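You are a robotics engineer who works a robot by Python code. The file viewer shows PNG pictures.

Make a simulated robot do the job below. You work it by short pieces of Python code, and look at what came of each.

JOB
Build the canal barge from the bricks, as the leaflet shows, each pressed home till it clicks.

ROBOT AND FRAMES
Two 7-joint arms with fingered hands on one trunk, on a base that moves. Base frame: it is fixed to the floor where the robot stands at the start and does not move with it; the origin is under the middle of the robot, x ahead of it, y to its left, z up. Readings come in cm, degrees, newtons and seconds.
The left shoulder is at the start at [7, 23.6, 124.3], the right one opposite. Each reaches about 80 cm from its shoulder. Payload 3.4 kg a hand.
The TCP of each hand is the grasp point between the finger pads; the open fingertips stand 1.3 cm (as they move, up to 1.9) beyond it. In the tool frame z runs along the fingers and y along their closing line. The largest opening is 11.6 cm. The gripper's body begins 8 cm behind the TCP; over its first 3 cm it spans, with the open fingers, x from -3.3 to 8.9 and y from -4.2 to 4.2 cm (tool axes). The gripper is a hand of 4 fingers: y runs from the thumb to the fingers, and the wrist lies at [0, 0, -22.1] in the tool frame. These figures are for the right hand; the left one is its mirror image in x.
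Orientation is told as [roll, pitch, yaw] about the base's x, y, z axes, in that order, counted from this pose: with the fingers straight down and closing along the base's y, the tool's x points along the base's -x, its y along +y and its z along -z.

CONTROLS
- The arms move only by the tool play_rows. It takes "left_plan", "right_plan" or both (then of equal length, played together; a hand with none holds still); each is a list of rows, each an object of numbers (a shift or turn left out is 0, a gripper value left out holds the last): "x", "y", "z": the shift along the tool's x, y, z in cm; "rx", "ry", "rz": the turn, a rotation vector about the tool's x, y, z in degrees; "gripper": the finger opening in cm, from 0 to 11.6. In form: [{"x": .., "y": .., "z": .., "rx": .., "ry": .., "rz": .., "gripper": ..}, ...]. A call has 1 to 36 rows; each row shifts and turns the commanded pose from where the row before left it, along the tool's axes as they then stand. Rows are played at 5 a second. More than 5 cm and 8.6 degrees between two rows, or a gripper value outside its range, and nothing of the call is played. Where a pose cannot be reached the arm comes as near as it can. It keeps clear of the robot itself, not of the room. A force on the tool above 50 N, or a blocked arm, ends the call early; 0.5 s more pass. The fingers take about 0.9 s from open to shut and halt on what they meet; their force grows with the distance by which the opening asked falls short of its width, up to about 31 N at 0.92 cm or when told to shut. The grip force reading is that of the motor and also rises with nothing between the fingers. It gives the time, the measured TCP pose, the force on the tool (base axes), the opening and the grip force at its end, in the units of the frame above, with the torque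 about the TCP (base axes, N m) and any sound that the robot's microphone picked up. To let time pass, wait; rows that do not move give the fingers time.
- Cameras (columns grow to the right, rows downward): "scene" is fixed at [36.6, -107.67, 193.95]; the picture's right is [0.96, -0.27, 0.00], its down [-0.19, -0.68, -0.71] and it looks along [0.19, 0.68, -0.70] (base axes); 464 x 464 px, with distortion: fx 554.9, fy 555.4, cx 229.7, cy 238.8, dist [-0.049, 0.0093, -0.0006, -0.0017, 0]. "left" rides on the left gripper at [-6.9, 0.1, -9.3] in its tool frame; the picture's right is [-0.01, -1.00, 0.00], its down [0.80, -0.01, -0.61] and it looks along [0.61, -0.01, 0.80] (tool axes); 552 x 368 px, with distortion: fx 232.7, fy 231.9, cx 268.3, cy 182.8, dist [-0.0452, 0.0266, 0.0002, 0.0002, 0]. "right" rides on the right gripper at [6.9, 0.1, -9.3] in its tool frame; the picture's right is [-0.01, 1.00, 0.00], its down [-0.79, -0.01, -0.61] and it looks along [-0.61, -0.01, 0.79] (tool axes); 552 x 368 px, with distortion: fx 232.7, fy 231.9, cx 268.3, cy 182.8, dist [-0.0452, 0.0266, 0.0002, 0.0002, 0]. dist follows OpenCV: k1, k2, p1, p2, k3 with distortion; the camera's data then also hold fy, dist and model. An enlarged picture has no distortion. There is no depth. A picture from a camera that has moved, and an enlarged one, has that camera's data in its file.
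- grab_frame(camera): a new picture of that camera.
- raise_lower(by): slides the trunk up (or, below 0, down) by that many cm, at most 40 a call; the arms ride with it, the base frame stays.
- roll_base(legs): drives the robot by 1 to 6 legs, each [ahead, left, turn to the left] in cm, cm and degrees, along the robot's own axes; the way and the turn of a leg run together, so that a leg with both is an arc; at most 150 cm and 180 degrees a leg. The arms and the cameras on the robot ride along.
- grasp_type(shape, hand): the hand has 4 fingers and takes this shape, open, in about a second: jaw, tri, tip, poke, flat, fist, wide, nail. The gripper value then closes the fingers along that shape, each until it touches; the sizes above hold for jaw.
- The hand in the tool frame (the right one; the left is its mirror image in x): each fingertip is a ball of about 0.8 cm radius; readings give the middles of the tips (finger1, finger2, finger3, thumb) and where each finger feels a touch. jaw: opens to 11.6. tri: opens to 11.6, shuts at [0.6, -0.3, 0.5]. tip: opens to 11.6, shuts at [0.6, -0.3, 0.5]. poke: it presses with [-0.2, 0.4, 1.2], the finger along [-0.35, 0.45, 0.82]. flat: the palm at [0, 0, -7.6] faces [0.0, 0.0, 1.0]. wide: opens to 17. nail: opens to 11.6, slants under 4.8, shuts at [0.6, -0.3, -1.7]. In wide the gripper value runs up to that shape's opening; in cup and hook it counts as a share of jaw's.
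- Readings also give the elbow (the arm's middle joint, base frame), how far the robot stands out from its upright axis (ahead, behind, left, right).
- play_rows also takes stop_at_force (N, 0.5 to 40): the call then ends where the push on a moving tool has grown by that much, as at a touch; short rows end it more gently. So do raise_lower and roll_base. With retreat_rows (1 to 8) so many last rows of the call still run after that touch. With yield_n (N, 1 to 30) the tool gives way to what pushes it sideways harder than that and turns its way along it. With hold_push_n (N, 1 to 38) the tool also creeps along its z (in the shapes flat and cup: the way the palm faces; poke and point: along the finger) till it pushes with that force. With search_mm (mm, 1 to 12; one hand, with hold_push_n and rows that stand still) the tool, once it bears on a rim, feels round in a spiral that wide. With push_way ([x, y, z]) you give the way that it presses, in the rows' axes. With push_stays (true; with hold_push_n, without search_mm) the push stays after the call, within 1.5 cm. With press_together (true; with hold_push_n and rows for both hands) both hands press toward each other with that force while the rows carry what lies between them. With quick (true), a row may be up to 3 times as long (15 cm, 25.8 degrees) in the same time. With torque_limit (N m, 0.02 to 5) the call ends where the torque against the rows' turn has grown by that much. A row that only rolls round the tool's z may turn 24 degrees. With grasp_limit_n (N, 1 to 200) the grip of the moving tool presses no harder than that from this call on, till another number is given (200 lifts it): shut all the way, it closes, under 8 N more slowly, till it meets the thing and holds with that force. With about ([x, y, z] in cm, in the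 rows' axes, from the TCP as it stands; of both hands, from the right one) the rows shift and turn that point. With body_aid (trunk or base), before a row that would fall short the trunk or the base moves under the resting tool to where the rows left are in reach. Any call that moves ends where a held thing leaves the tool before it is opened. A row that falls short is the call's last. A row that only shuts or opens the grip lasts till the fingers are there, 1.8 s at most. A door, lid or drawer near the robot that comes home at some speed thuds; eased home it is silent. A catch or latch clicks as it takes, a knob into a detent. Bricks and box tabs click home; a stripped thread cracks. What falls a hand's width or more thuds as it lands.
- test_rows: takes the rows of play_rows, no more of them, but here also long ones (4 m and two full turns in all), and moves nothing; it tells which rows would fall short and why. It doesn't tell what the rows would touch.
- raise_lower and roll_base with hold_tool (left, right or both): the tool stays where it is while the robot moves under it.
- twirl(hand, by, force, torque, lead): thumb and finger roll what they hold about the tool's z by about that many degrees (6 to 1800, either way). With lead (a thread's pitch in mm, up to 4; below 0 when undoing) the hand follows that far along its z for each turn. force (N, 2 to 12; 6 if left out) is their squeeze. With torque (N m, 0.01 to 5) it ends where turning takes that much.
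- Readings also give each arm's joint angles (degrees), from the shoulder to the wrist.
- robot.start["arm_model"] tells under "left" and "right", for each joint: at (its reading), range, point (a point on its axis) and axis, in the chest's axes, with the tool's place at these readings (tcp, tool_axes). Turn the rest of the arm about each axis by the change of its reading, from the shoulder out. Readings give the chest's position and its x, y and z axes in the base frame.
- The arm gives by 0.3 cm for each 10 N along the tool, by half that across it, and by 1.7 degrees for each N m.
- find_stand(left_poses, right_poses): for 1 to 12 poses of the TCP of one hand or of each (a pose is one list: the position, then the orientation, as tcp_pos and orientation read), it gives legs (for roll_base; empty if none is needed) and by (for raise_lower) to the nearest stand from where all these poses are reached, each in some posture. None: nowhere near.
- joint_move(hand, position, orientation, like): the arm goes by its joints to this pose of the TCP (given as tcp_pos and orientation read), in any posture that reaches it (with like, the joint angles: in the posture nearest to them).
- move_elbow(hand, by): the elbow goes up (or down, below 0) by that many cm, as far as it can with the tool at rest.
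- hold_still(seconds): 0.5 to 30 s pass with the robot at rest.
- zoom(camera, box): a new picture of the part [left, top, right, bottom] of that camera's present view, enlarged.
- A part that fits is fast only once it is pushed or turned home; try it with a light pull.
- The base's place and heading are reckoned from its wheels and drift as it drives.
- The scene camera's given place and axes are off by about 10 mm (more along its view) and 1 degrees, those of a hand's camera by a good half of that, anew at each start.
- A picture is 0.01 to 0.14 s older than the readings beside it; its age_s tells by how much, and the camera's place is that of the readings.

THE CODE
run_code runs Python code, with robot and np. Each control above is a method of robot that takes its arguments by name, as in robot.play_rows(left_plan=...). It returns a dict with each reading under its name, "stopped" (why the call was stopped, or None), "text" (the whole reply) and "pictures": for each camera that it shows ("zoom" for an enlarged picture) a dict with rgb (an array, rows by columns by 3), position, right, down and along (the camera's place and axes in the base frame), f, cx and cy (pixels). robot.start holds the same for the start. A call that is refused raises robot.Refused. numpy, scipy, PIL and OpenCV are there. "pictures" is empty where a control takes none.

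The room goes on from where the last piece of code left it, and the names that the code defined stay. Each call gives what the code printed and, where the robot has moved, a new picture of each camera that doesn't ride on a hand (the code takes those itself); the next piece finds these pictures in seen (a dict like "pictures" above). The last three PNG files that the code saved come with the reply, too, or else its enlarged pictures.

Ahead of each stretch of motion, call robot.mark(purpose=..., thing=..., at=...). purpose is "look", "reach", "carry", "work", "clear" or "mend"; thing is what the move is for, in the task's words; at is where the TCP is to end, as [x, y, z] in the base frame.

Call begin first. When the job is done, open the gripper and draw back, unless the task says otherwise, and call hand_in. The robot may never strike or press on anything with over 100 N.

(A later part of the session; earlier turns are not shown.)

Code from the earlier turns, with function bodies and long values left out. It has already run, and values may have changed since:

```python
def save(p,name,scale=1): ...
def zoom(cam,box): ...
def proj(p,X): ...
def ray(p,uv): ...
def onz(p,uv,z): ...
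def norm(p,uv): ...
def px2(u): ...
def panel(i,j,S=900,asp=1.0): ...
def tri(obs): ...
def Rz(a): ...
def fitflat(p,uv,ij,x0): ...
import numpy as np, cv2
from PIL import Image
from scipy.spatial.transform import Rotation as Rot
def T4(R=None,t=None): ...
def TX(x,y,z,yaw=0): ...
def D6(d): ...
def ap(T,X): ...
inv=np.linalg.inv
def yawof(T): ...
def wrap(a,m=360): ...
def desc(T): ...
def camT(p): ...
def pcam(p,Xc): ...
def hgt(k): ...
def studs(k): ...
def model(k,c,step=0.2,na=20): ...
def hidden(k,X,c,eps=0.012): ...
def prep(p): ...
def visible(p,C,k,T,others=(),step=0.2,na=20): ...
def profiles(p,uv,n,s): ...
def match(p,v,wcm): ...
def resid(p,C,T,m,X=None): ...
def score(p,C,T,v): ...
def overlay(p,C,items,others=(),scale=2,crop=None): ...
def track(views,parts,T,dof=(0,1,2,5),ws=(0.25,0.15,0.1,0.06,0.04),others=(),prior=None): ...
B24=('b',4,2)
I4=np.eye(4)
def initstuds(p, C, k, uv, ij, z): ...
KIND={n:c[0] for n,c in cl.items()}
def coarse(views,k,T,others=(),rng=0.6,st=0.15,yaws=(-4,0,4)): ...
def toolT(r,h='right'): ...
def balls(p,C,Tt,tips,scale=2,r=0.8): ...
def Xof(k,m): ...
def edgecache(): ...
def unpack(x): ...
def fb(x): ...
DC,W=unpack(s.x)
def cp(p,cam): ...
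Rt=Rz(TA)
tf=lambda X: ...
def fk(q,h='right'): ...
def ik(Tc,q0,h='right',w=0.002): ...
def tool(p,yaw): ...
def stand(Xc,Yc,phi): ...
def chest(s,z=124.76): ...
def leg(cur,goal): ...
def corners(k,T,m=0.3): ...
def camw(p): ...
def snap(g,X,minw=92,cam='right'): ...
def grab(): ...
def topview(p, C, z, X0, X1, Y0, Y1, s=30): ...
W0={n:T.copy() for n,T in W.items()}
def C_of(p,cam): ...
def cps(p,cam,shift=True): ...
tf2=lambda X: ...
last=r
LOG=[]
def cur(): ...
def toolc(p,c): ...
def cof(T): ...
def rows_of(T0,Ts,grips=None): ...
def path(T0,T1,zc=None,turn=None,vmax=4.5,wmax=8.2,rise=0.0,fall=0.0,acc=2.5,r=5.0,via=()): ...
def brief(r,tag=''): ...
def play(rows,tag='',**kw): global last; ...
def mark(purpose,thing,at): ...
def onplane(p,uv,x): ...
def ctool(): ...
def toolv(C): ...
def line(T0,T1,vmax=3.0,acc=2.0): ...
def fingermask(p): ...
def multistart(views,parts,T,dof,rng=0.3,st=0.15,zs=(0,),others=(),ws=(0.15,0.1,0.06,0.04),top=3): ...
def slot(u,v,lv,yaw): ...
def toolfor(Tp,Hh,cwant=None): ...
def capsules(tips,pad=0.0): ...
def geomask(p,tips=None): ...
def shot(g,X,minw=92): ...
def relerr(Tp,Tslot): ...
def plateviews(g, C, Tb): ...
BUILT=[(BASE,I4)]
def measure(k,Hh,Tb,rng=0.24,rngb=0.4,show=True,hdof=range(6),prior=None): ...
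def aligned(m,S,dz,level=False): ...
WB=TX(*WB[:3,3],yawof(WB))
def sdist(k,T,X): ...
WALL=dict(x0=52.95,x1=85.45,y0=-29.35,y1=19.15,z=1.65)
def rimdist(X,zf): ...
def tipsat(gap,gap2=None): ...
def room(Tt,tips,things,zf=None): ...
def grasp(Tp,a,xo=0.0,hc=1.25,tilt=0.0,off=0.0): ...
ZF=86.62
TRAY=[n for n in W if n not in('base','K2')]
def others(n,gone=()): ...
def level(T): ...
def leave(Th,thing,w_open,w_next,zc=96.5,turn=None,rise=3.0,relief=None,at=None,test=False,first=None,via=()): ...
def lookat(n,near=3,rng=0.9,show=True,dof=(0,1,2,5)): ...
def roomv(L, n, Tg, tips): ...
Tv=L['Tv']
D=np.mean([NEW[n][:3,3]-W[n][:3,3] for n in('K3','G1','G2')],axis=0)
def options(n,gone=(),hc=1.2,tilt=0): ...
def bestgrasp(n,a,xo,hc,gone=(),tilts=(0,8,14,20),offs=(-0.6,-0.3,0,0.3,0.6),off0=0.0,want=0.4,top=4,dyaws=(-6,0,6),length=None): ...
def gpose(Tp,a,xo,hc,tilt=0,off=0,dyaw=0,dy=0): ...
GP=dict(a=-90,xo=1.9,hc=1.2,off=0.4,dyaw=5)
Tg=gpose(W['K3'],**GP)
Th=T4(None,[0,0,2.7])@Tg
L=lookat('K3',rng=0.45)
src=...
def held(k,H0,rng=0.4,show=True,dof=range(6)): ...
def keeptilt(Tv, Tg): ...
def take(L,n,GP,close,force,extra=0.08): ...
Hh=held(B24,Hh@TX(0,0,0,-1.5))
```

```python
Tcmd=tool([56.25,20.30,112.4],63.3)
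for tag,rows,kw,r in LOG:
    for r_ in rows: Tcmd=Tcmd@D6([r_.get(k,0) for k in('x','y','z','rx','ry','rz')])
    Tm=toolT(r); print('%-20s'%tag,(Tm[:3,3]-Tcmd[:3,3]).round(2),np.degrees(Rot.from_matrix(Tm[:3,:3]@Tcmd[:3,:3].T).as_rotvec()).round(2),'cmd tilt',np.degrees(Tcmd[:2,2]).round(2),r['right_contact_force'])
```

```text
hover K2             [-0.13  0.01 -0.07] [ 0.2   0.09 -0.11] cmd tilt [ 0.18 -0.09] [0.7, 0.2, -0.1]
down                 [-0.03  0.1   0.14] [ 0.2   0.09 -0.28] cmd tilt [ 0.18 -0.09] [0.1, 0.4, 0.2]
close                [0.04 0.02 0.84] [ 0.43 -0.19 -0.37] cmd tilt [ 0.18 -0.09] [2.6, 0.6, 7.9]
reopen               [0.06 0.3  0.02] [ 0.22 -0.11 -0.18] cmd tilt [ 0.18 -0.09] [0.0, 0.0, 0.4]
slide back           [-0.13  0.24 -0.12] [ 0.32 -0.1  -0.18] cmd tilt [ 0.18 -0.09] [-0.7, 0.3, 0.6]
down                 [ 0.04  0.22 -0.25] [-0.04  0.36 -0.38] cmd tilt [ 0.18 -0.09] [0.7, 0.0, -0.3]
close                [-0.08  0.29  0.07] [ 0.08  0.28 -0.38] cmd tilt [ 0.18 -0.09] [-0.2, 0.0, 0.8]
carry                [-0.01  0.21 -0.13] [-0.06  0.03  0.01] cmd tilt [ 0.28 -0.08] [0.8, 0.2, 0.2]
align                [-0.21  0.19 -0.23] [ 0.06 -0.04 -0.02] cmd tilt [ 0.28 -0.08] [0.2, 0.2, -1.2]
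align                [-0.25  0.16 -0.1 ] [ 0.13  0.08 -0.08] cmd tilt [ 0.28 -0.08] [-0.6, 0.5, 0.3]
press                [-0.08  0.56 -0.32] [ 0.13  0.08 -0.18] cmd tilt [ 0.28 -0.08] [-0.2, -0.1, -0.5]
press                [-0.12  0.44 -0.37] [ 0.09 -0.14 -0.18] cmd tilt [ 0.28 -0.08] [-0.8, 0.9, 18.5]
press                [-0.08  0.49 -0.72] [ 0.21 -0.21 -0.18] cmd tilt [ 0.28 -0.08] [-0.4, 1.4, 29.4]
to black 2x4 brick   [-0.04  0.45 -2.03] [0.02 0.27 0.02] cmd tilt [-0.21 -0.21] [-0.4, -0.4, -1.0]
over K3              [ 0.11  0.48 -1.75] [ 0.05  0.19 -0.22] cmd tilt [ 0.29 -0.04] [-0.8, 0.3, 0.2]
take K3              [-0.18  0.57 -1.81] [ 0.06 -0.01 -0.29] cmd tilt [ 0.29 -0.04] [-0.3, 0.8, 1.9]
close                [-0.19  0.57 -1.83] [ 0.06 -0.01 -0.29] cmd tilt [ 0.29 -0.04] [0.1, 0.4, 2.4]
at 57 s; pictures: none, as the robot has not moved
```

```python
RC=Rot.from_rotvec(np.radians([0.12,0.05,-0.17])).as_matrix()@Tcmd[:3,:3]
src=r'''
def play(rows,tag='',**kw):
    global last,RC
    r=robot.play_rows(right_plan=rows,**kw); last=r; LOG.append((tag,rows,kw,{k:v for k,v in r.items() if k!='pictures'})); brief(r,tag)
    for r_ in rows: RC=RC@Rot.from_rotvec(np.radians([r_.get(k,0) for k in('rx','ry','rz')])).as_matrix()
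    e=Rot.from_matrix(toolT(r)[:3,:3]@RC.T).as_rotvec()
    if r['stopped'] or np.degrees(np.linalg.norm(e))>1.5: RC=toolT(r)[:3,:3]; print('    commanded turn reset',np.degrees(e).round(2))
    elif abs(r['right_contact_force'][2])<3: RC=Rot.from_rotvec(0.06*e).as_matrix()@RC
    return r
def cur(): return T4(RC,last['right_tcp_pos'])
def nominal(Hh,tilt=None):
    "the held piece with its small tilts left out"
    return Hh
def carry(k,Hh,S,c,thing,dz=2.2,side=(0,0),zc=96.5,rise=3.5,turn=None,test=False,via=()):
    T0=cur(); T1=toolfor(WB@TX(side[0],side[1],dz)@S,Hh,c)
    if turn is not None: turn=turn+wrap(wrap(yawof(T1)-yawof(T0))-turn)
    Ts=path(T0,T1,zc=zc,rise=rise,fall=0.5,turn=turn,via=via); rows=rows_of(T0,Ts)
    t=robot.test_rows(right_plan=rows)['text'].split('\n')[0]
    if test or not t.startswith('every row'): print(len(rows),t); return None
    mark('carry',thing,T1[:3,3]-[0,0,dz]); play(rows,'carry')
    m=measure(k,Hh,WB,rngb=0.6); print('  error',desc(err(m,S))); return m
BIAS=np.array([-0.025,0,0.04])   # in the tool's axes: how much too far a piece is seen
def err(m,S): return relerr(T4(None,-m['Tv'][:3,:3]@BIAS)@m['Tk'],m['Tb']@S)
def aligned(m,S,dz,side=(0,0),level=False):
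    Tslot=m['Tb']@S; E=err(m,S); Ts_=T4(None,-m['Tv'][:3,:3]@BIAS)@m['Tk']@inv(E)
    o=Ts_[:3,:3].T@m['Tb'][:3,:3]@np.array([side[0],side[1],dz])
    E2=T4(None,o) if level else T4(Rz(-yawof(E))@E[:3,:3],o)
    return Ts_@E2@inv(E)@inv(Ts_)@m['Tv']
def err(m,S):
    # the held piece against its place, in the plate's axes
    Tk=T4(None,-m['Tv'][:3,:3]@BIAS)@m['Tk']; Tp=m['Tb']@T4(None,S[:3,3])
    return min([inv(Tp)@Tk@TX(0,0,0,a-yawof(S)) for a in(0,180)],key=lambda E:abs(yawof(E)))
def aligned(m,S,dz,side=(0,0),level=False):
    E=err(m,S); Tp=m['Tb']@T4(None,S[:3,3]); o=[side[0],side[1],dz]
    E2=T4(None,o) if level else T4(Rz(-yawof(E))@E[:3,:3],o)
    return Tp@E2@inv(E)@inv(Tp)@m['Tv']
def lower(m,k,S,dz,side=(0,0),level=False,first=None,**kw):
    Tv=m['Tv']; T1=aligned(m,S,dz,side,level); via=[]
    if first is not None: via=[aligned(m,S,first[0],first[1],level)[:3,3]]
    play(rows_of(Tv,path(Tv,T1,vmax=1.4,acc=1.5,via=via)),'lower',**kw)
    m=measure(k,m['Hh'],m['Tb']); print('  error',desc(err(m,S))); return m
def press(m,k,S,thing,F=30,n=8,fix=True,**kw):
    E=err(m,S); d=m['Tv'][:3,:3].T@m['Tb'][:3,:3]@np.array([-E[0,3],-E[1,3],0]); w=m['Tv'][:3,:3].T@np.array([0,0,-1.])
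    rows=[dict(x=float(d[0]),y=float(d[1]),z=float(d[2]))] if fix else []
    mark('work',thing,m['Tv'][:3,3]-[0,0,E[2,3]])
    if w[2]<0.999: kw['push_way']=[float(v) for v in w]
    r=play(rows+[{'z':0}]*n,'press',hold_push_n=F,**kw)
    m=measure(k,m['Hh'],m['Tb'],rng=0.32); print('  error',desc(err(m,S)),'tips',r['right_fingertips']); m['click']='click' in str(r.get('heard','')); return m
'''
open('lib9.py','w').write(src); exec(src)
TRAY.remove('K3'); S=slot(5,2,0,0)
m=carry(B24,Hh,S,0,'black 2x4 brick',dz=2.9,side=(0,-0.4))
```

```text
carry t 63.1 stopped None | tcp [85.11, -41.35, 91.4] [0.1, 0.5, -164.7] F [0.7, -0.1, 0.6] Tq [0.0, 0.0, 0.0] gap 4.57 grip 3.8 q [73, 135, -114, 80, -70, 57, -106]
     {'right_touch': [[1.98, 3.37, 0.53], None, None, [1.89, -3.05, 0.49]], "right joints allow a turn about the tool's z of": [330.0, -60.0]}
  held pos [1.711 0.216 1.683] yaw -89.92 tilt [ 0.48 -0.08] {'n': 473, 'inl': 0.85, 'med': 0.46} | plate pos [ 89.087 -43.921  86.017] yaw -74.58 tilt [ 0.12 -0.15] {'n': 2858, 'inl': 0.91, 'med': 0.36}
  error pos [-0.129  0.153  2.971] yaw -0.22 tilt [-0.45  0.1 ]
at 63 s; pictures: scene, o1.png
```

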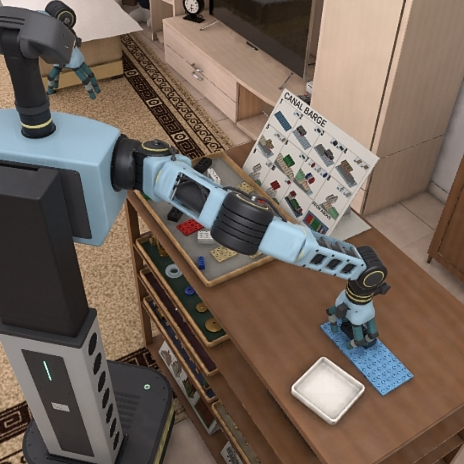

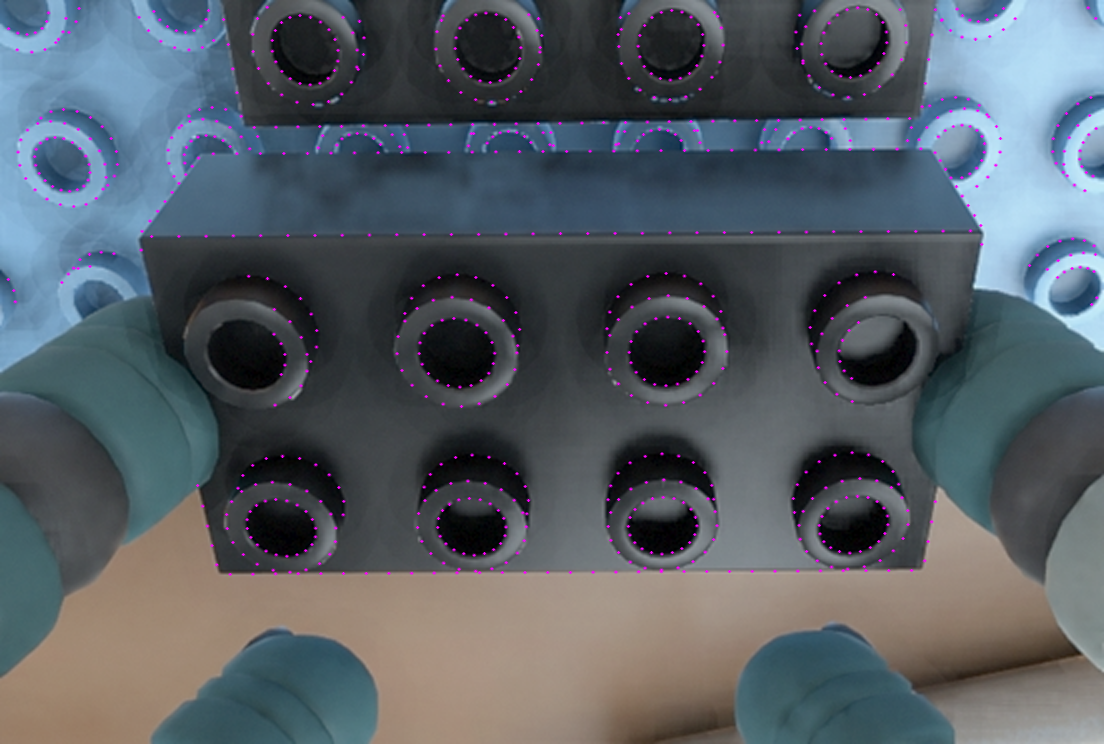

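```python
Tv=m['Tv']; T1=aligned(m,S,0.5,(0,-0.12)); via=[aligned(m,S,2.3,(0,-0.3))[:3,3]]
Ts=path(Tv,T1,vmax=1.2,acc=1.5,via=via); rows=rows_of(Tv,Ts,np.linspace(4.0,2.0,len(Ts)))
r=play(rows,'lower',grasp_limit_n=10); print(r['right_fingertips'])
m=measure(B24,m['Hh'],m['Tb']); print('  error',desc(err(m,S)))
```

```text
lower t 64.4 stopped None | tcp [84.98, -41.44, 88.69] [0.1, 0.4, -164.7] F [-0.3, 0.6, -0.8] Tq [0.01, 0.01, -0.04] gap 4.14 grip 9.8 q [76, 133, -119, 78, -70, 55, -106]
     {'right_touch': [[1.85, 3.43, 0.49], None, None, [1.89, -2.97, 0.52]], "right joints allow a turn about the tool's z of": [330.0, -60.0]}
[[1.85, 3.62, 0.54], [-1.91, 1.32, 0.04], [-1.84, -1.37, 0.06], [1.93, -3.23, 0.54]]
  held pos [1.701 0.223 1.667] yaw -89.79 tilt [0.38 0.27] {'n': 473, 'inl': 0.73, 'med': 0.56} | plate pos [ 89.085 -44.012  85.996] yaw -74.55 tilt [-0.13 -0.02] {'n': 2458, 'inl': 0.92, 'med': 0.35}
  error pos [-0.046 -0.024  0.454] yaw -0.40 tilt [-0.01  0.09]
at 64 s; pictures: scene, o1.png
```

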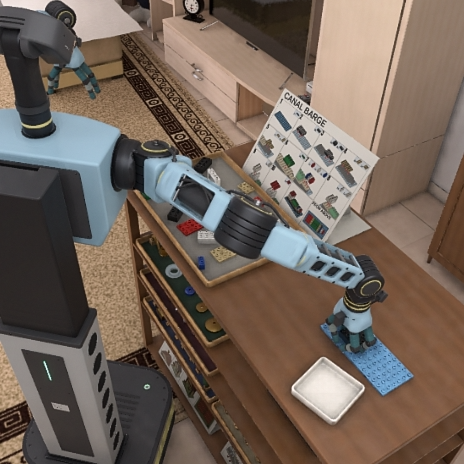

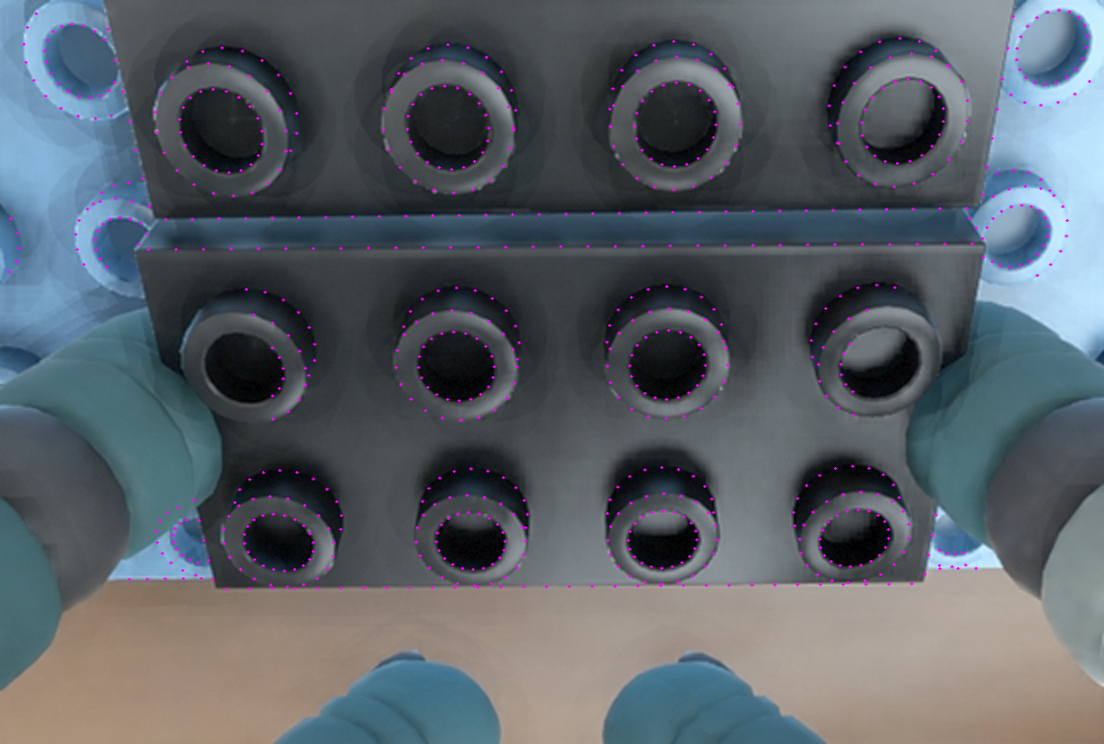

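```python
m=press(m,B24,S,'black 2x4 brick',F=30,n=9)
```

```text
press t 66.7 stopped None | tcp [84.93, -41.41, 88.25] [0.6, 1.7, -164.7] F [-2.5, 0.4, 29.9] Tq [0.13, -0.5, 0.06] gap 4.21 grip 10.0 q [78, 132, -121, 76, -70, 53, -107]
     {'right_mean force': [-2.12, 0.27, 23.89], 'right_touch': [[1.75, 3.53, 0.75], None, None, [1.87, -3.23, 0.72]], "right joints allow a turn about the tool's z of": [330.0, -60.0]}
  held pos [1.673 0.216 1.263] yaw -90.02 tilt [1.59 0.46] {'n': 455, 'inl': 0.71, 'med': 0.54} | plate pos [ 89.086 -43.87   86.114] yaw -74.54 tilt [-0.02 -0.08] {'n': 2402, 'inl': 0.92, 'med': 0.35}
  error pos [0.002 0.007 0.314] yaw -0.05 tilt [-0.15  0.08] tips [[1.88, 3.5, 0.48], [-1.91, 1.32, 0.04], [-1.84, -1.37, 0.06], [1.79, -3.25, 0.44]]
at 67 s; pictures: scene, o1.png
```

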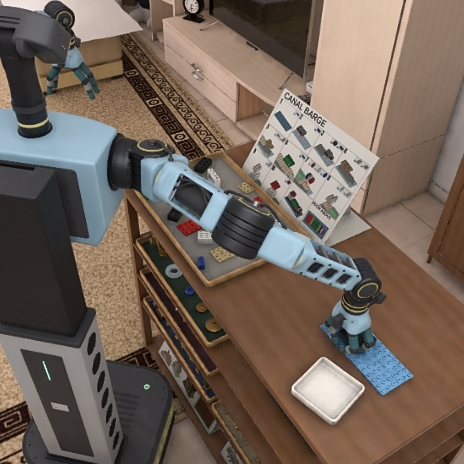

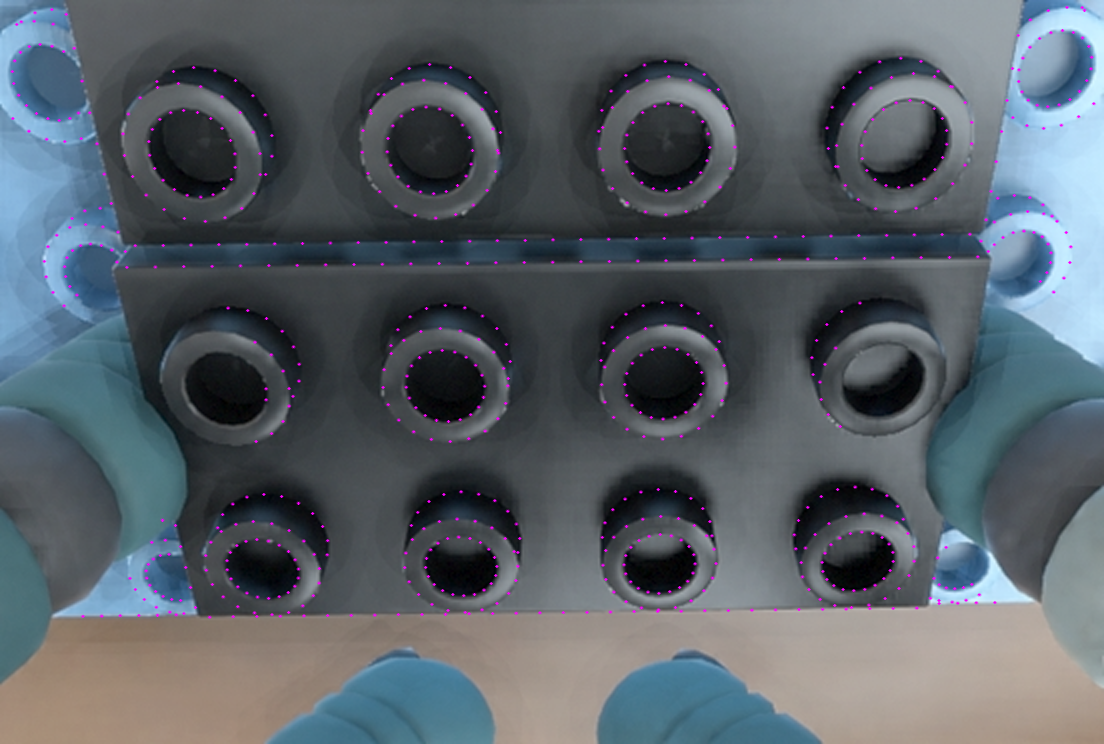

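```python
mark('mend','black 2x4 brick',np.array(last['right_tcp_pos'])+[0,0,0.5])
r=play([{'z':-0.85},{'gripper':6.6},{'z':-0.3},{'z':-0.2},{'gripper':0.0}],'regrip',grasp_limit_n=22); print(r['right_fingertips'])
m=measure(B24,TX(0,0,0.45)@m['Hh'],m['Tb'],rng=0.4); print('  error',desc(err(m,S)))
```

```text
regrip t 69.3 stopped None | tcp [84.97, -41.54, 88.39] [0.3, 0.5, -164.5] F [-0.4, 0.6, 0.4] Tq [0.03, 0.02, -0.04] gap 5.39 grip 0.0 q [76, 132, -120, 77, -70, 54, -107]
     {'right_touch': [None, None, None, [1.7, -3.84, 1.02]], "right joints allow a turn about the tool's z of": [330.0, -60.0]}
[[1.88, 3.95, 0.37], [-1.89, 2.69, 0.54], [-1.86, -2.8, 0.49], [1.88, -3.93, 0.47]]
  held pos [1.714 0.101 1.374] yaw -89.97 tilt [0.49 0.25] {'n': 511, 'inl': 0.76, 'med': 0.48} | plate pos [ 89.065 -43.812  86.098] yaw -74.48 tilt [-0.01 -0.01] {'n': 2418, 'inl': 0.92, 'med': 0.34}
  error pos [0.005 0.014 0.321] yaw -0.04 tilt [-0.18  0.09]
at 69 s; pictures: scene, o1.png
```

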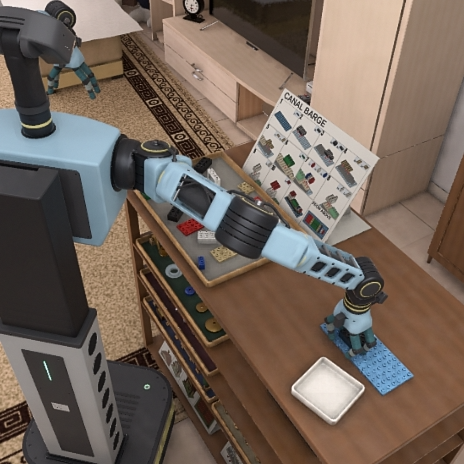

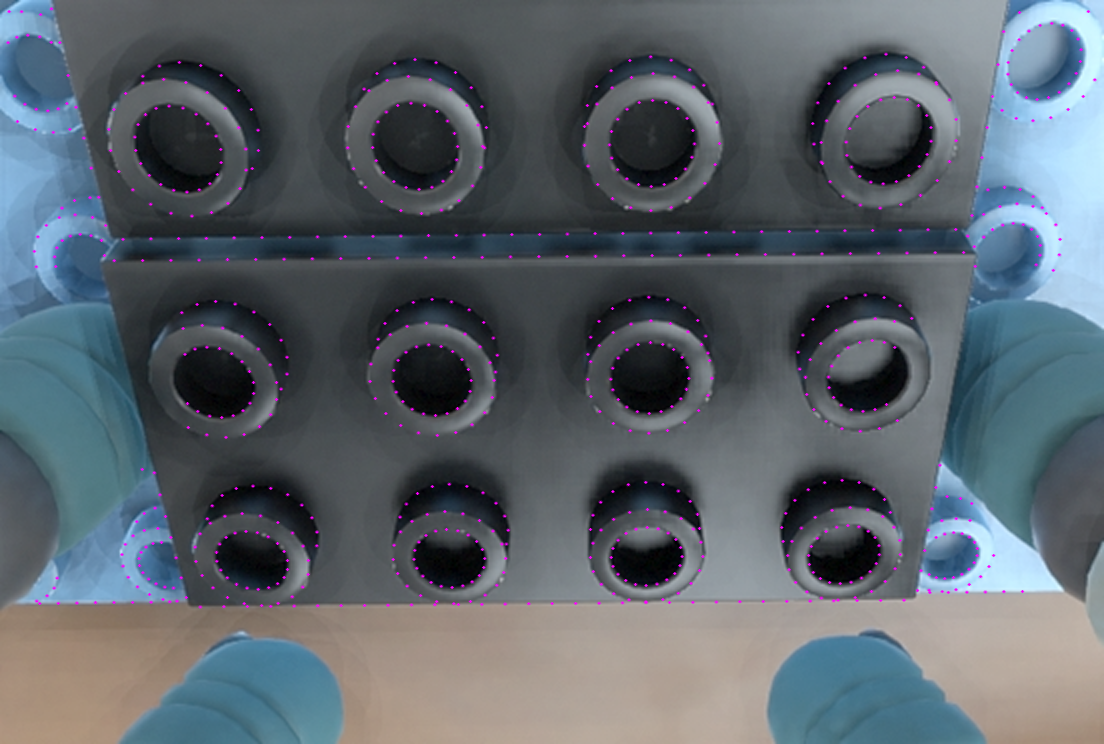

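```python
r=play([{'gripper':6.9},{'z':-0.35},{'z':-0.2},{'gripper':0.0},{'z':0}],'regrip',grasp_limit_n=22); print(r['right_fingertips'])
m=measure(B24,TX(0,0,0.45)@m['Hh'],m['Tb'],rng=0.4); print('  error',desc(err(m,S)))
```

```text
regrip t 71.9 stopped None | tcp [85.07, -41.71, 89.03] [0.3, 0.5, -164.5] F [-0.1, 0.1, -0.7] Tq [0.04, -0.01, 0.02] gap 5.57 grip 0.2 q [76, 133, -118, 78, -70, 54, -107]
     {'right_mean force': [0.15, 0.13, -0.24], 'right_touch': [None, None, None, [1.92, -3.17, 0.48]], "right joints allow a turn about the tool's z of": [330.0, -60.0]}
[[1.9, 3.98, 0.46], [-1.93, 2.86, 0.53], [-1.98, -3.06, 0.5], [1.88, -3.93, 0.47]]
  held pos [1.797 0.095 1.957] yaw -89.97 tilt [0.23 0.31] {'n': 529, 'inl': 0.73, 'med': 0.52} | plate pos [ 89.11  -43.764  86.068] yaw -74.48 tilt [ 0.02 -0.15] {'n': 2489, 'inl': 0.91, 'med': 0.35}
  error pos [0.003 0.026 0.322] yaw -0.04 tilt [-0.17 -0.16]
at 72 s; pictures: scene, o1.png
```

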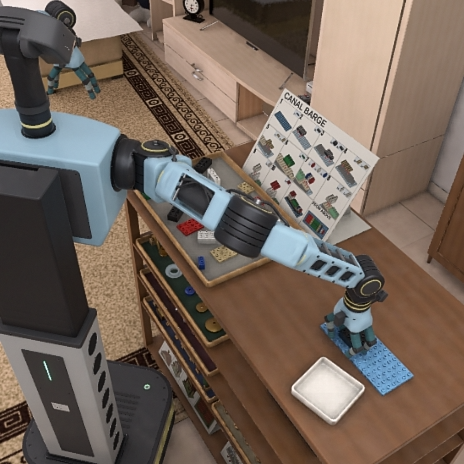

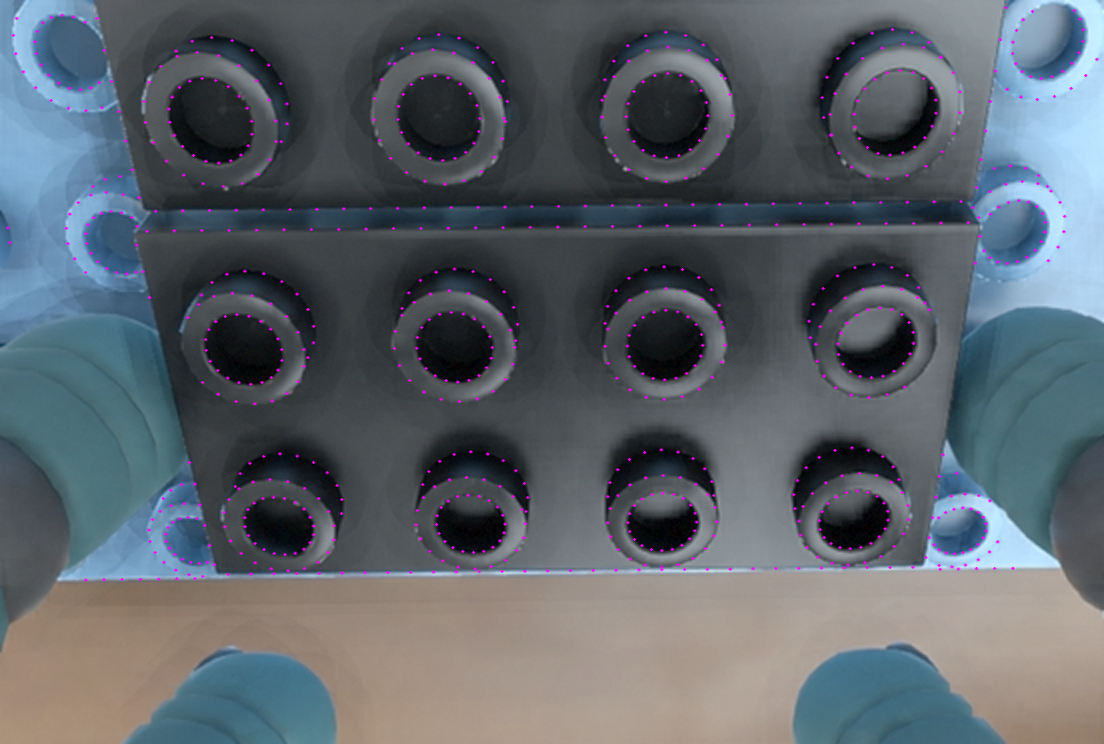

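```python
r=play([{'gripper':0.0}]*3,'close',grasp_limit_n=22); print(r['right_fingertips'])
m=measure(B24,m['Hh'],m['Tb'],rng=0.4); print('  error',desc(err(m,S)))
```

```text
close t 73.1 stopped None | tcp [85.07, -41.72, 89.03] [0.3, 0.5, -164.5] F [-0.9, -0.3, -0.1] Tq [-0.03, 0.02, 0.01] gap 4.21 grip 0.1 q [76, 133, -118, 78, -70, 54, -107]
     {'right_mean force': [0.18, 0.12, -0.05], 'right_touch': [None, None, None, [1.9, -3.14, 0.45]], "right joints allow a turn about the tool's z of": [330.0, -60.0]}
[[1.9, 3.98, 0.46], [-1.9, 0.95, 0.44], [-1.84, -1.15, 0.53], [1.88, -3.93, 0.47]]
  held pos [1.797 0.09  1.951] yaw -89.92 tilt [0.28 0.42] {'n': 530, 'inl': 0.77, 'med': 0.55} | plate pos [ 89.113 -43.771  86.063] yaw -74.47 tilt [ 0.04 -0.16] {'n': 2500, 'inl': 0.93, 'med': 0.35}
  error pos [-0.     0.023  0.322] yaw -0.09 tilt [-0.07 -0.11]
at 73 s; pictures: scene, o1.png
```

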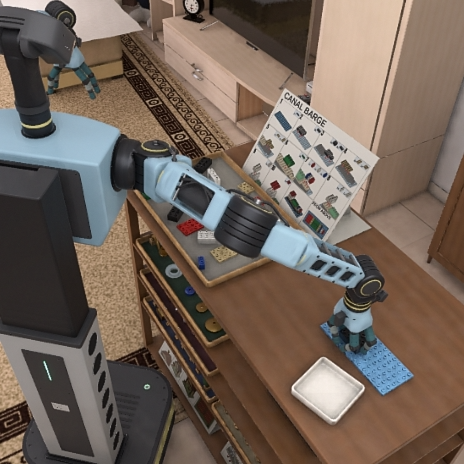

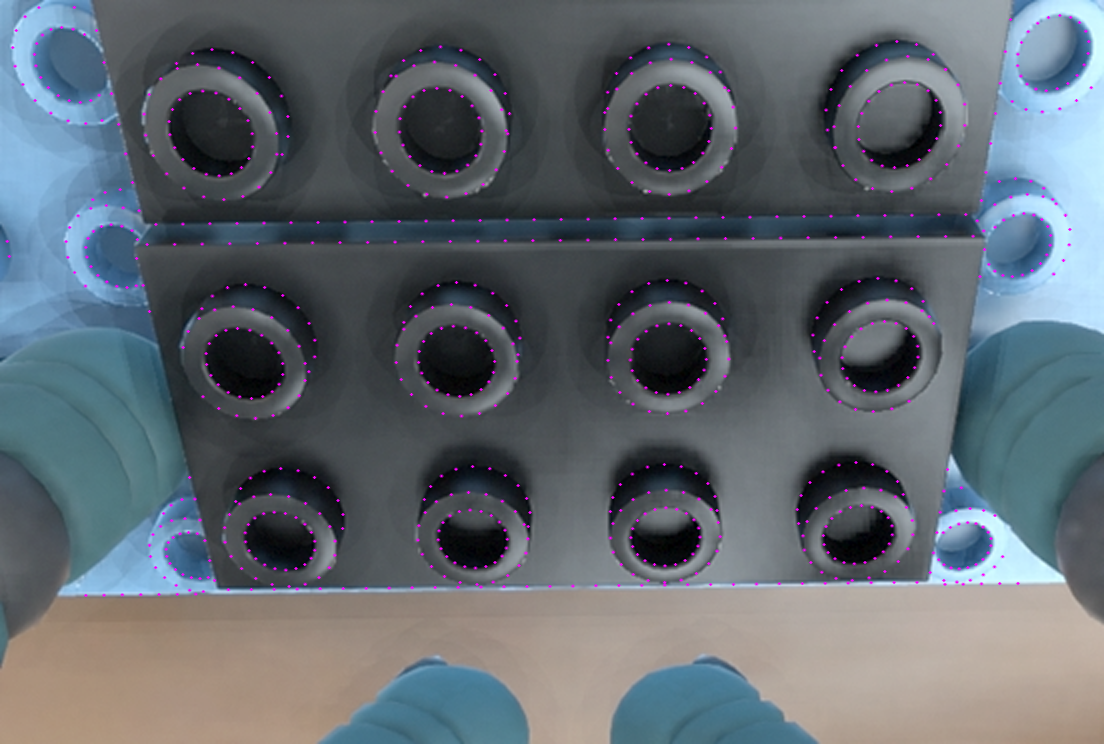

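```python
r=play([{'gripper':0.0}]*3,'close',grasp_limit_n=22); print(r['right_fingertips'])
m=measure(B24,m['Hh'],m['Tb'],rng=0.4); print('  error',desc(err(m,S)))
```

```text
close t 74.0 stopped None | tcp [85.07, -41.72, 89.02] [0.5, 0.5, -164.5] F [-0.2, 0.3, 0.3] Tq [-0.04, -0.01, 0.05] gap 3.68 grip 21.9 q [76, 133, -118, 78, -70, 54, -106]
     {'right_mean force': [-0.32, 0.09, -0.06], 'right_touch': [[1.86, 3.25, 0.48], None, None, [1.87, -3.06, 0.46]], "right joints allow a turn about the tool's z of": [330.0, -60.0]}
[[1.85, 3.75, 0.43], [-1.96, 0.39, 0.33], [-1.92, -0.55, 0.37], [1.89, -3.46, 0.45]]
  held pos [1.793 0.144 1.914] yaw -89.94 tilt [0.25 0.67] {'n': 501, 'inl': 0.74, 'med': 0.54} | plate pos [ 89.134 -43.824  86.104] yaw -74.46 tilt [ 0.07 -0.28] {'n': 2502, 'inl': 0.93, 'med': 0.35}
  error pos [-0.001  0.02   0.311] yaw -0.08 tilt [-0.07 -0.15]
at 74 s; pictures: scene, o1.png
```

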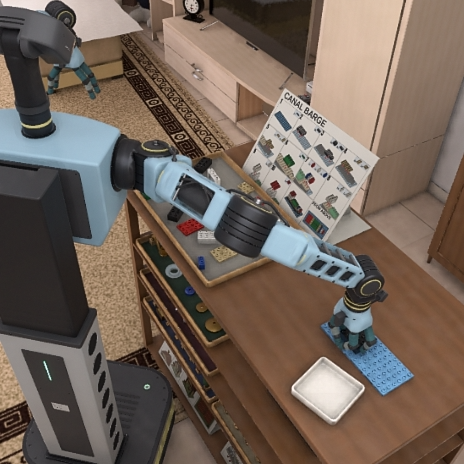

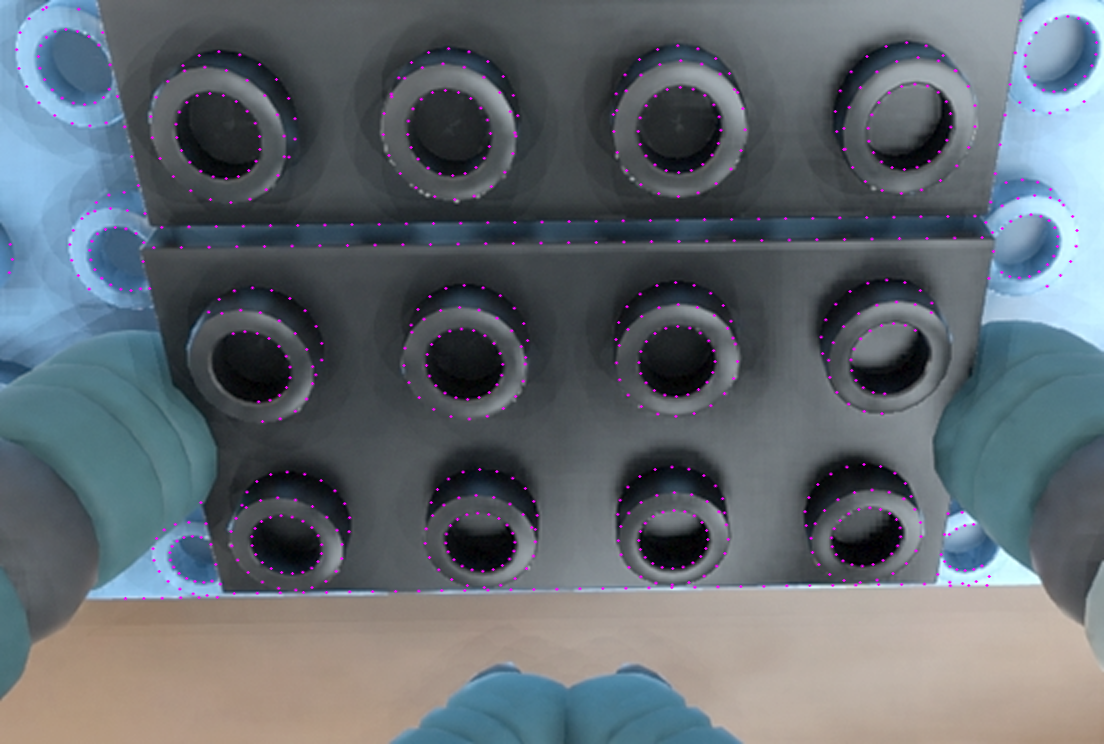

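```python
m=press(m,B24,S,'black 2x4 brick',F=31,n=9,fix=False)
```

```text
press t 76.0 stopped None | tcp [85.03, -41.51, 88.24] [0.5, 1.6, -164.5] F [-2.3, 1.2, 28.9] Tq [0.15, -0.49, 0.05] gap 3.65 grip 22.1 q [78, 132, -121, 75, -69, 53, -108]
     {'right_mean force': [-1.4, 0.15, 20.26], 'right_touch': [[1.76, 3.31, 0.49], None, None, [1.9, -3.09, 0.36]], "right joints allow a turn about the tool's z of": [330.0, -60.0], 'heard': 'click'}
  held pos [1.739 0.159 1.638] yaw -89.96 tilt [1.58 0.77] {'n': 492, 'inl': 0.7, 'med': 0.57} | plate pos [ 89.171 -43.897  85.954] yaw -74.46 tilt [-0.11 -0.12] {'n': 2531, 'inl': 0.92, 'med': 0.35}
  error pos [0.    0.008 0.016] yaw -0.07 tilt [0.07 0.1 ] tips [[1.95, 3.79, 0.38], [-1.96, 0.39, 0.33], [-1.92, -0.55, 0.37], [1.89, -3.46, 0.45]]
at 76 s; pictures: scene, o1.png
```

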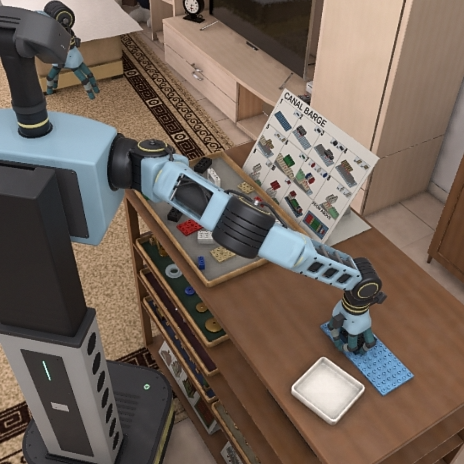

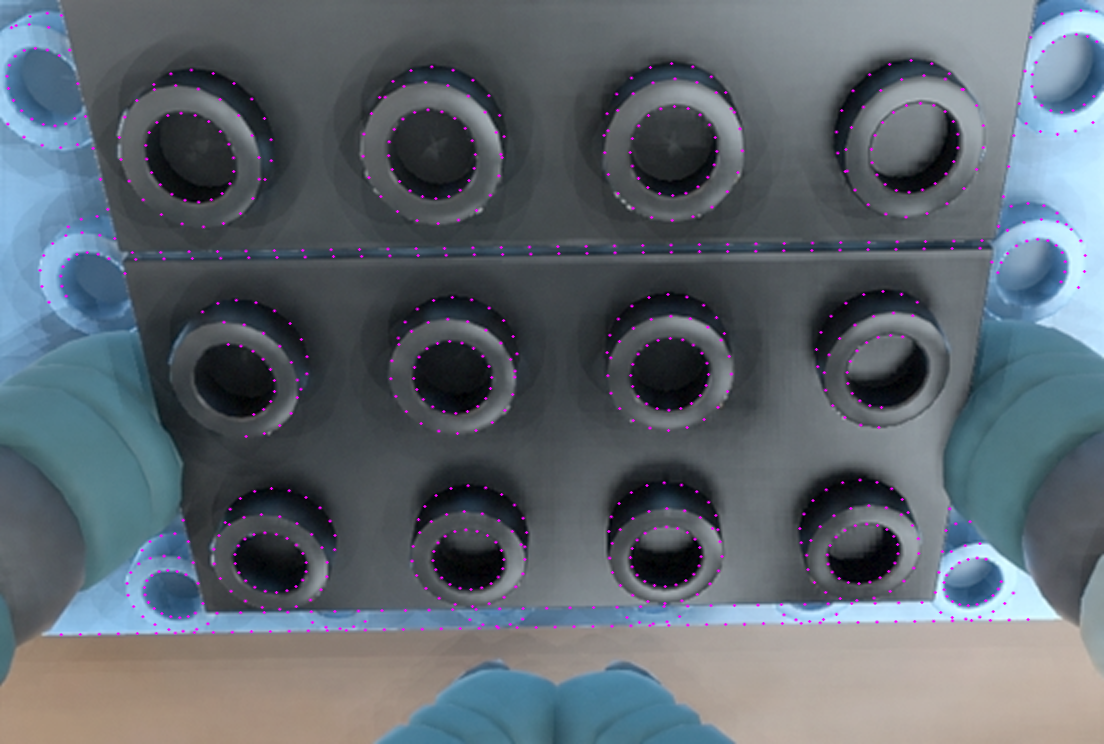

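```python
BUILT.append((B24,S))
src=r'''
def setWB(m):
    global WB
    T=m['Tb']; WB=TX(*(0.5*T[:3,3]+0.5*WB[:3,3] if np.linalg.norm(T[:3,3]-WB[:3,3])<0.5 else T[:3,3]),0.5*(yawof(T)+yawof(WB)))
def scenecheck(names=None,rng=0.6,show=True):
    "loose pieces as the scene camera sees them, against the map"
    gs=robot.grab_frame(camera='scene')['pictures']['scene']; C=SH@camT(gs)@DC['s']; out={}
    for n in (names or TRAY):
        uv=pcam(gs,ap(inv(C),W[n][:3,3][None]+[0,0,1]))[0]; p=zoom('scene',[uv[0]-38,uv[1]-38,uv[0]+39,uv[1]+39])
        oth=[(KIND[q],W[q]) for q in TRAY if q!=n and np.linalg.norm(W[q][:3,3]-W[n][:3,3])<9]
        T,info,M=multistart([(p,C)],[(KIND[n],I4)],W[n],(0,1,5),rng=rng,st=0.1,top=3,others=oth,ws=(0.2,0.15,0.1,0.06)); out[n]=(T,info['inl'])
        print('  ',n,(T[:2,3]-W[n][:2,3]).round(2),round(wrap(yawof(T)-yawof(W[n])),1),info['inl'])
    if show:
        s_=zoom('scene',[135,140,315,290]); Image.fromarray(overlay(s_,C,[(KIND[n],out[n][0] if n in out else W[n]) for n in TRAY])[100:840]).save('s.png')
    return out
'''
open('lib10.py','w').write(src); exec(src)
setWB(m); SH=T4(None,W['G1'][:3,3]-W0['G1'][:3,3])
out=scenecheck(['K4','K1','K5','G2','G1','R34'])
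```

```text
K4 [ 0.08 -0.66] 2.2 0.09
   K1 [0.02 0.  ] -0.0 0.92
   K5 [0.03 0.02] 0.0 0.66
   G2 [-0.25  0.01] 0.1 0.18
   G1 [ 0.46 -0.03] 4.6 0.11
   R34 [ 0.04 -0.01] -0.1 0.83
at 76 s; pictures: s.png
```

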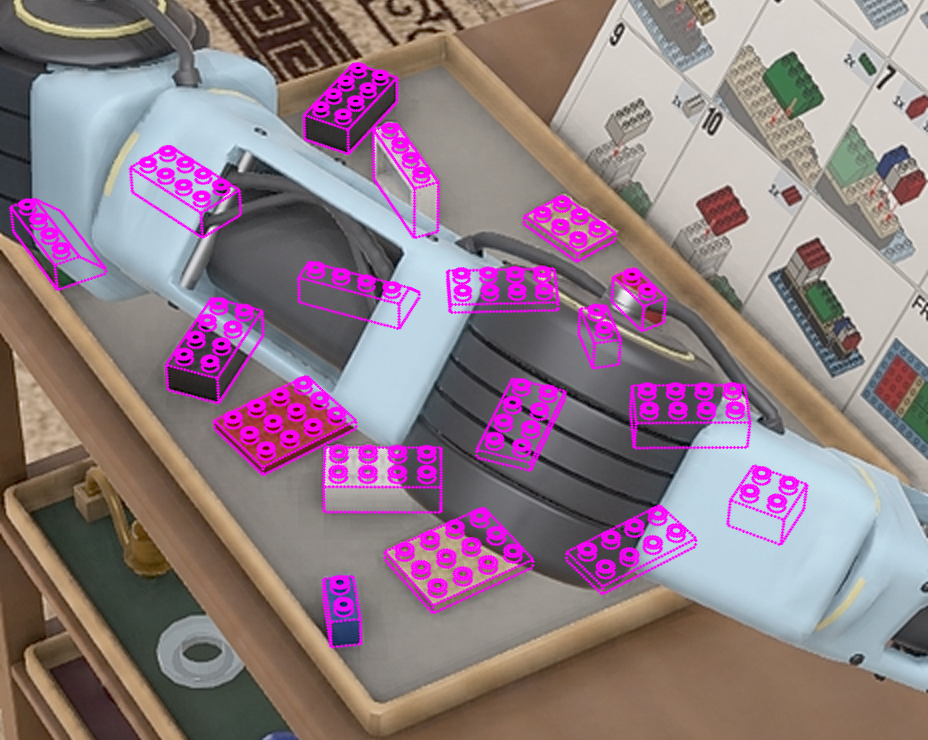

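```python
src=open('lib7.py').read().replace('0.028*F','0.038*F'); open('lib7.py','w').write(src); exec(src)
GP=dict(a=-90,xo=1.9,hc=1.45,off=-0.2,dyaw=0,dy=0.2)
Tg=gpose(W['K4'],**GP); print(cof(Tg))
leave(T4(None,[0,0,3.4])@Tg,'black 2x4 brick',7.2,7.3,at=Tg[:3,3])
L=lookat('K4',rng=1.05); save(L['g'],'h.png',1.5)
```

```text
13.06869789670202
to black 2x4 brick t 83.4 stopped None | tcp [55.73, 29.04, 91.86] [0.1, -0.2, -151.3] F [0.7, 0.0, -0.9] Tq [0.02, 0.0, 0.01] gap 7.19 grip 0.1 q [61, 31, -72, 91, -115, 93, 0]
     {"right joints allow a turn about the tool's z of": [190.0, -170.0]}
   K4 in tool pos [ 1.631 -0.564  5.37 ] yaw -90.95 tilt [-0.31  0.15] moved [-0.78 -0.27 -0.18] 1.02 {'n': 549, 'inl': 0.37, 'med': 0.77}
at 83 s; pictures: scene, o1.png, h.png
```

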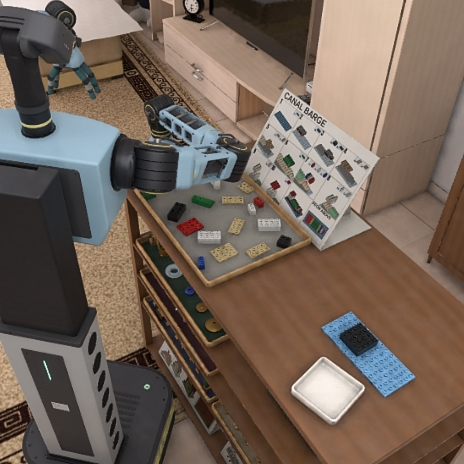

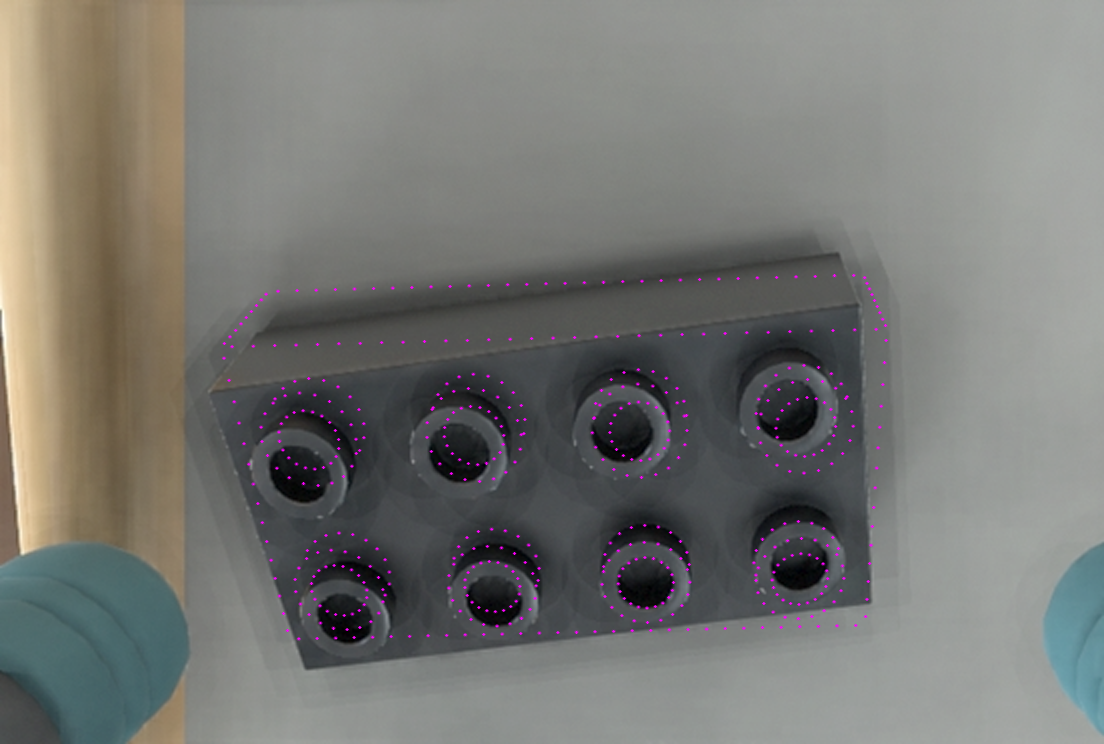

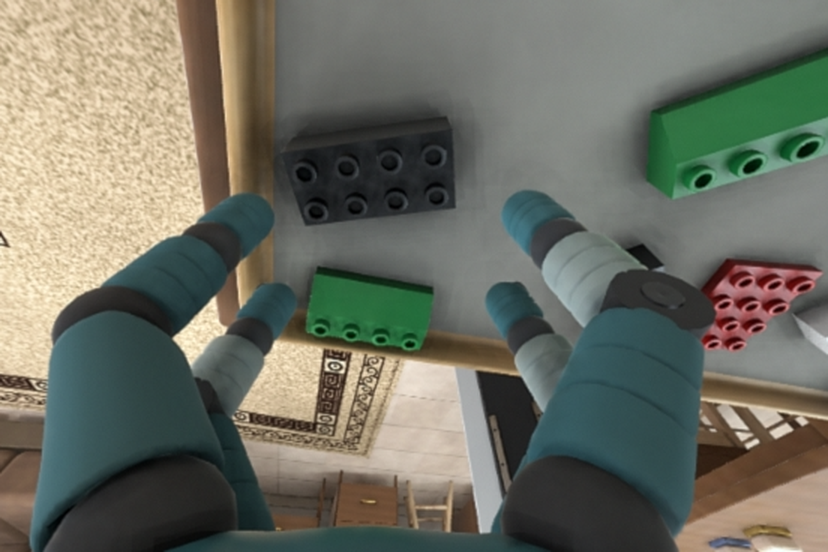

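```python
src=r'''
def multistart(views,parts,T,dof,rng=0.3,st=0.15,zs=(0,),others=(),ws=(0.15,0.1,0.06,0.04),top=3,yaws=(0,)):
    vs=[(p,C,L,visible(p,C,k,T@L,list(others)+[(k2,T@L2) for j,(k2,L2) in enumerate(parts) if j!=i],step=0.3,na=12)) for p,C in views for i,(k,L) in enumerate(parts)]
    vs=[a for a in vs if len(a[3]['X'])>20]; g=np.arange(-rng,rng+1e-6,st); c=[]
    for a in yaws:
        for z in zs:
            for x in g:
                for y in g:
                    T2=T@TX(x,y,z,a); c.append((sum(score(p,C,T2@L,v)*len(v['X']) for p,C,L,v in vs),T2))
    c.sort(key=lambda a:-a[0]); res=[track(views,parts,T2,dof=dof,ws=ws,others=others) for s,T2 in c[:top]]
    best=max(res,key=lambda a:a[1].get('inl',0))
    if best[1].get('inl',0)<0.66 and len(yaws)==1 and len(parts)==1:
        b2=multistart(views,parts,best[0],dof,rng=max(0.3,min(rng,0.5)),st=0.08,zs=(-0.2,0,0.2),others=others,ws=ws,top=6,yaws=(-9,-7,-5,-3,-1.5,0,1.5,3,5,7,9))
        if b2[1].get('inl',0)>best[1].get('inl',0): best=b2
    return best
def adopt(L,n,ref=None):
    "shift the tray's map as the picture says (by the piece n, or by the pieces ref if n has moved)"
    if ref is None: D=L['D']
    else:
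        q=ref[0]; vs=[(p,L['C']) for p in[shot(L['g'],corners(KIND[r_],W[r_],1.0)) for r_ in ref] if p is not None]
        T,info,M=multistart(vs,[(KIND[r_],inv(W[q])@W[r_]) for r_ in ref],W[q],(0,1,2,5),rng=0.7,st=0.08,zs=(-0.2,0,0.2)); D=T@inv(W[q]); print('   map',(T[:3,3]-W[q][:3,3]).round(2),round(yawof(D),2),info['inl'])
    W[n]=inv(D)@L['T']; L['D']=D
'''
open('lib11.py','w').write(src); exec(src)
L=lookat('K4',rng=1.05); adopt(L,'K4',['G1','G2'])
q=cps(L['p'],'r',False); print('felt edge',tf2(ap(inv(L['D']),onz(q,px2([(185,20),(186,500)]),L['T'][2,3]))),WALL)
bestgrasp('K4',-90,1.9,1.45,tilts=(0,),top=5,want=0.25)
```

```text
K4 in tool pos [ 1.554 -0.647  5.359] yaw -96.93 tilt [-0.31  0.15] moved [-0.89 -0.23 -0.16] 7.01 {'n': 550, 'inl': 0.89, 'med': 0.37}
   map [-0.03 -0.01 -0.11] -0.21 0.82
felt edge [[65.91 18.2  86.6 ]
 [60.99 18.2  86.6 ]] {'x0': np.float64(52.67018034019891), 'x1': np.float64(85.17018034019891), 'y0': np.float64(-29.666636811480256), 'y1': np.float64(18.833363188519744), 'z': 1.65}
K4 c 20 (0.16, {'tilt': 0, 'off': -0.6, 'dyaw': 0, 'mg': 1.0, 'dy': 0.25}, (0.27, 'G2'), (0.56, 'G2'))
K4 c 20 (0.16, {'tilt': 0, 'off': 0, 'dyaw': -6, 'mg': 1.0, 'dy': 0.25}, (0.25, 'rim'), (0.65, 'rim'))
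K4 c 20 (0.12, {'tilt': 0, 'off': -0.3, 'dyaw': -6, 'mg': 1.0, 'dy': 0.25}, (0.28, 'G2'), (0.65, 'G2'))
K4 c 20 (0.12, {'tilt': 0, 'off': -0.3, 'dyaw': 0, 'mg': 1.0, 'dy': 0.25}, (0.17, 'rim'), (0.58, 'rim'))
K4 c 20 (0.11, {'tilt': 0, 'off': -0.3, 'dyaw': -6, 'mg': 0.7, 'dy': 0}, (0.24, 'rim'), (0.53, 'rim'))
at 83 s; pictures: o1.png
```

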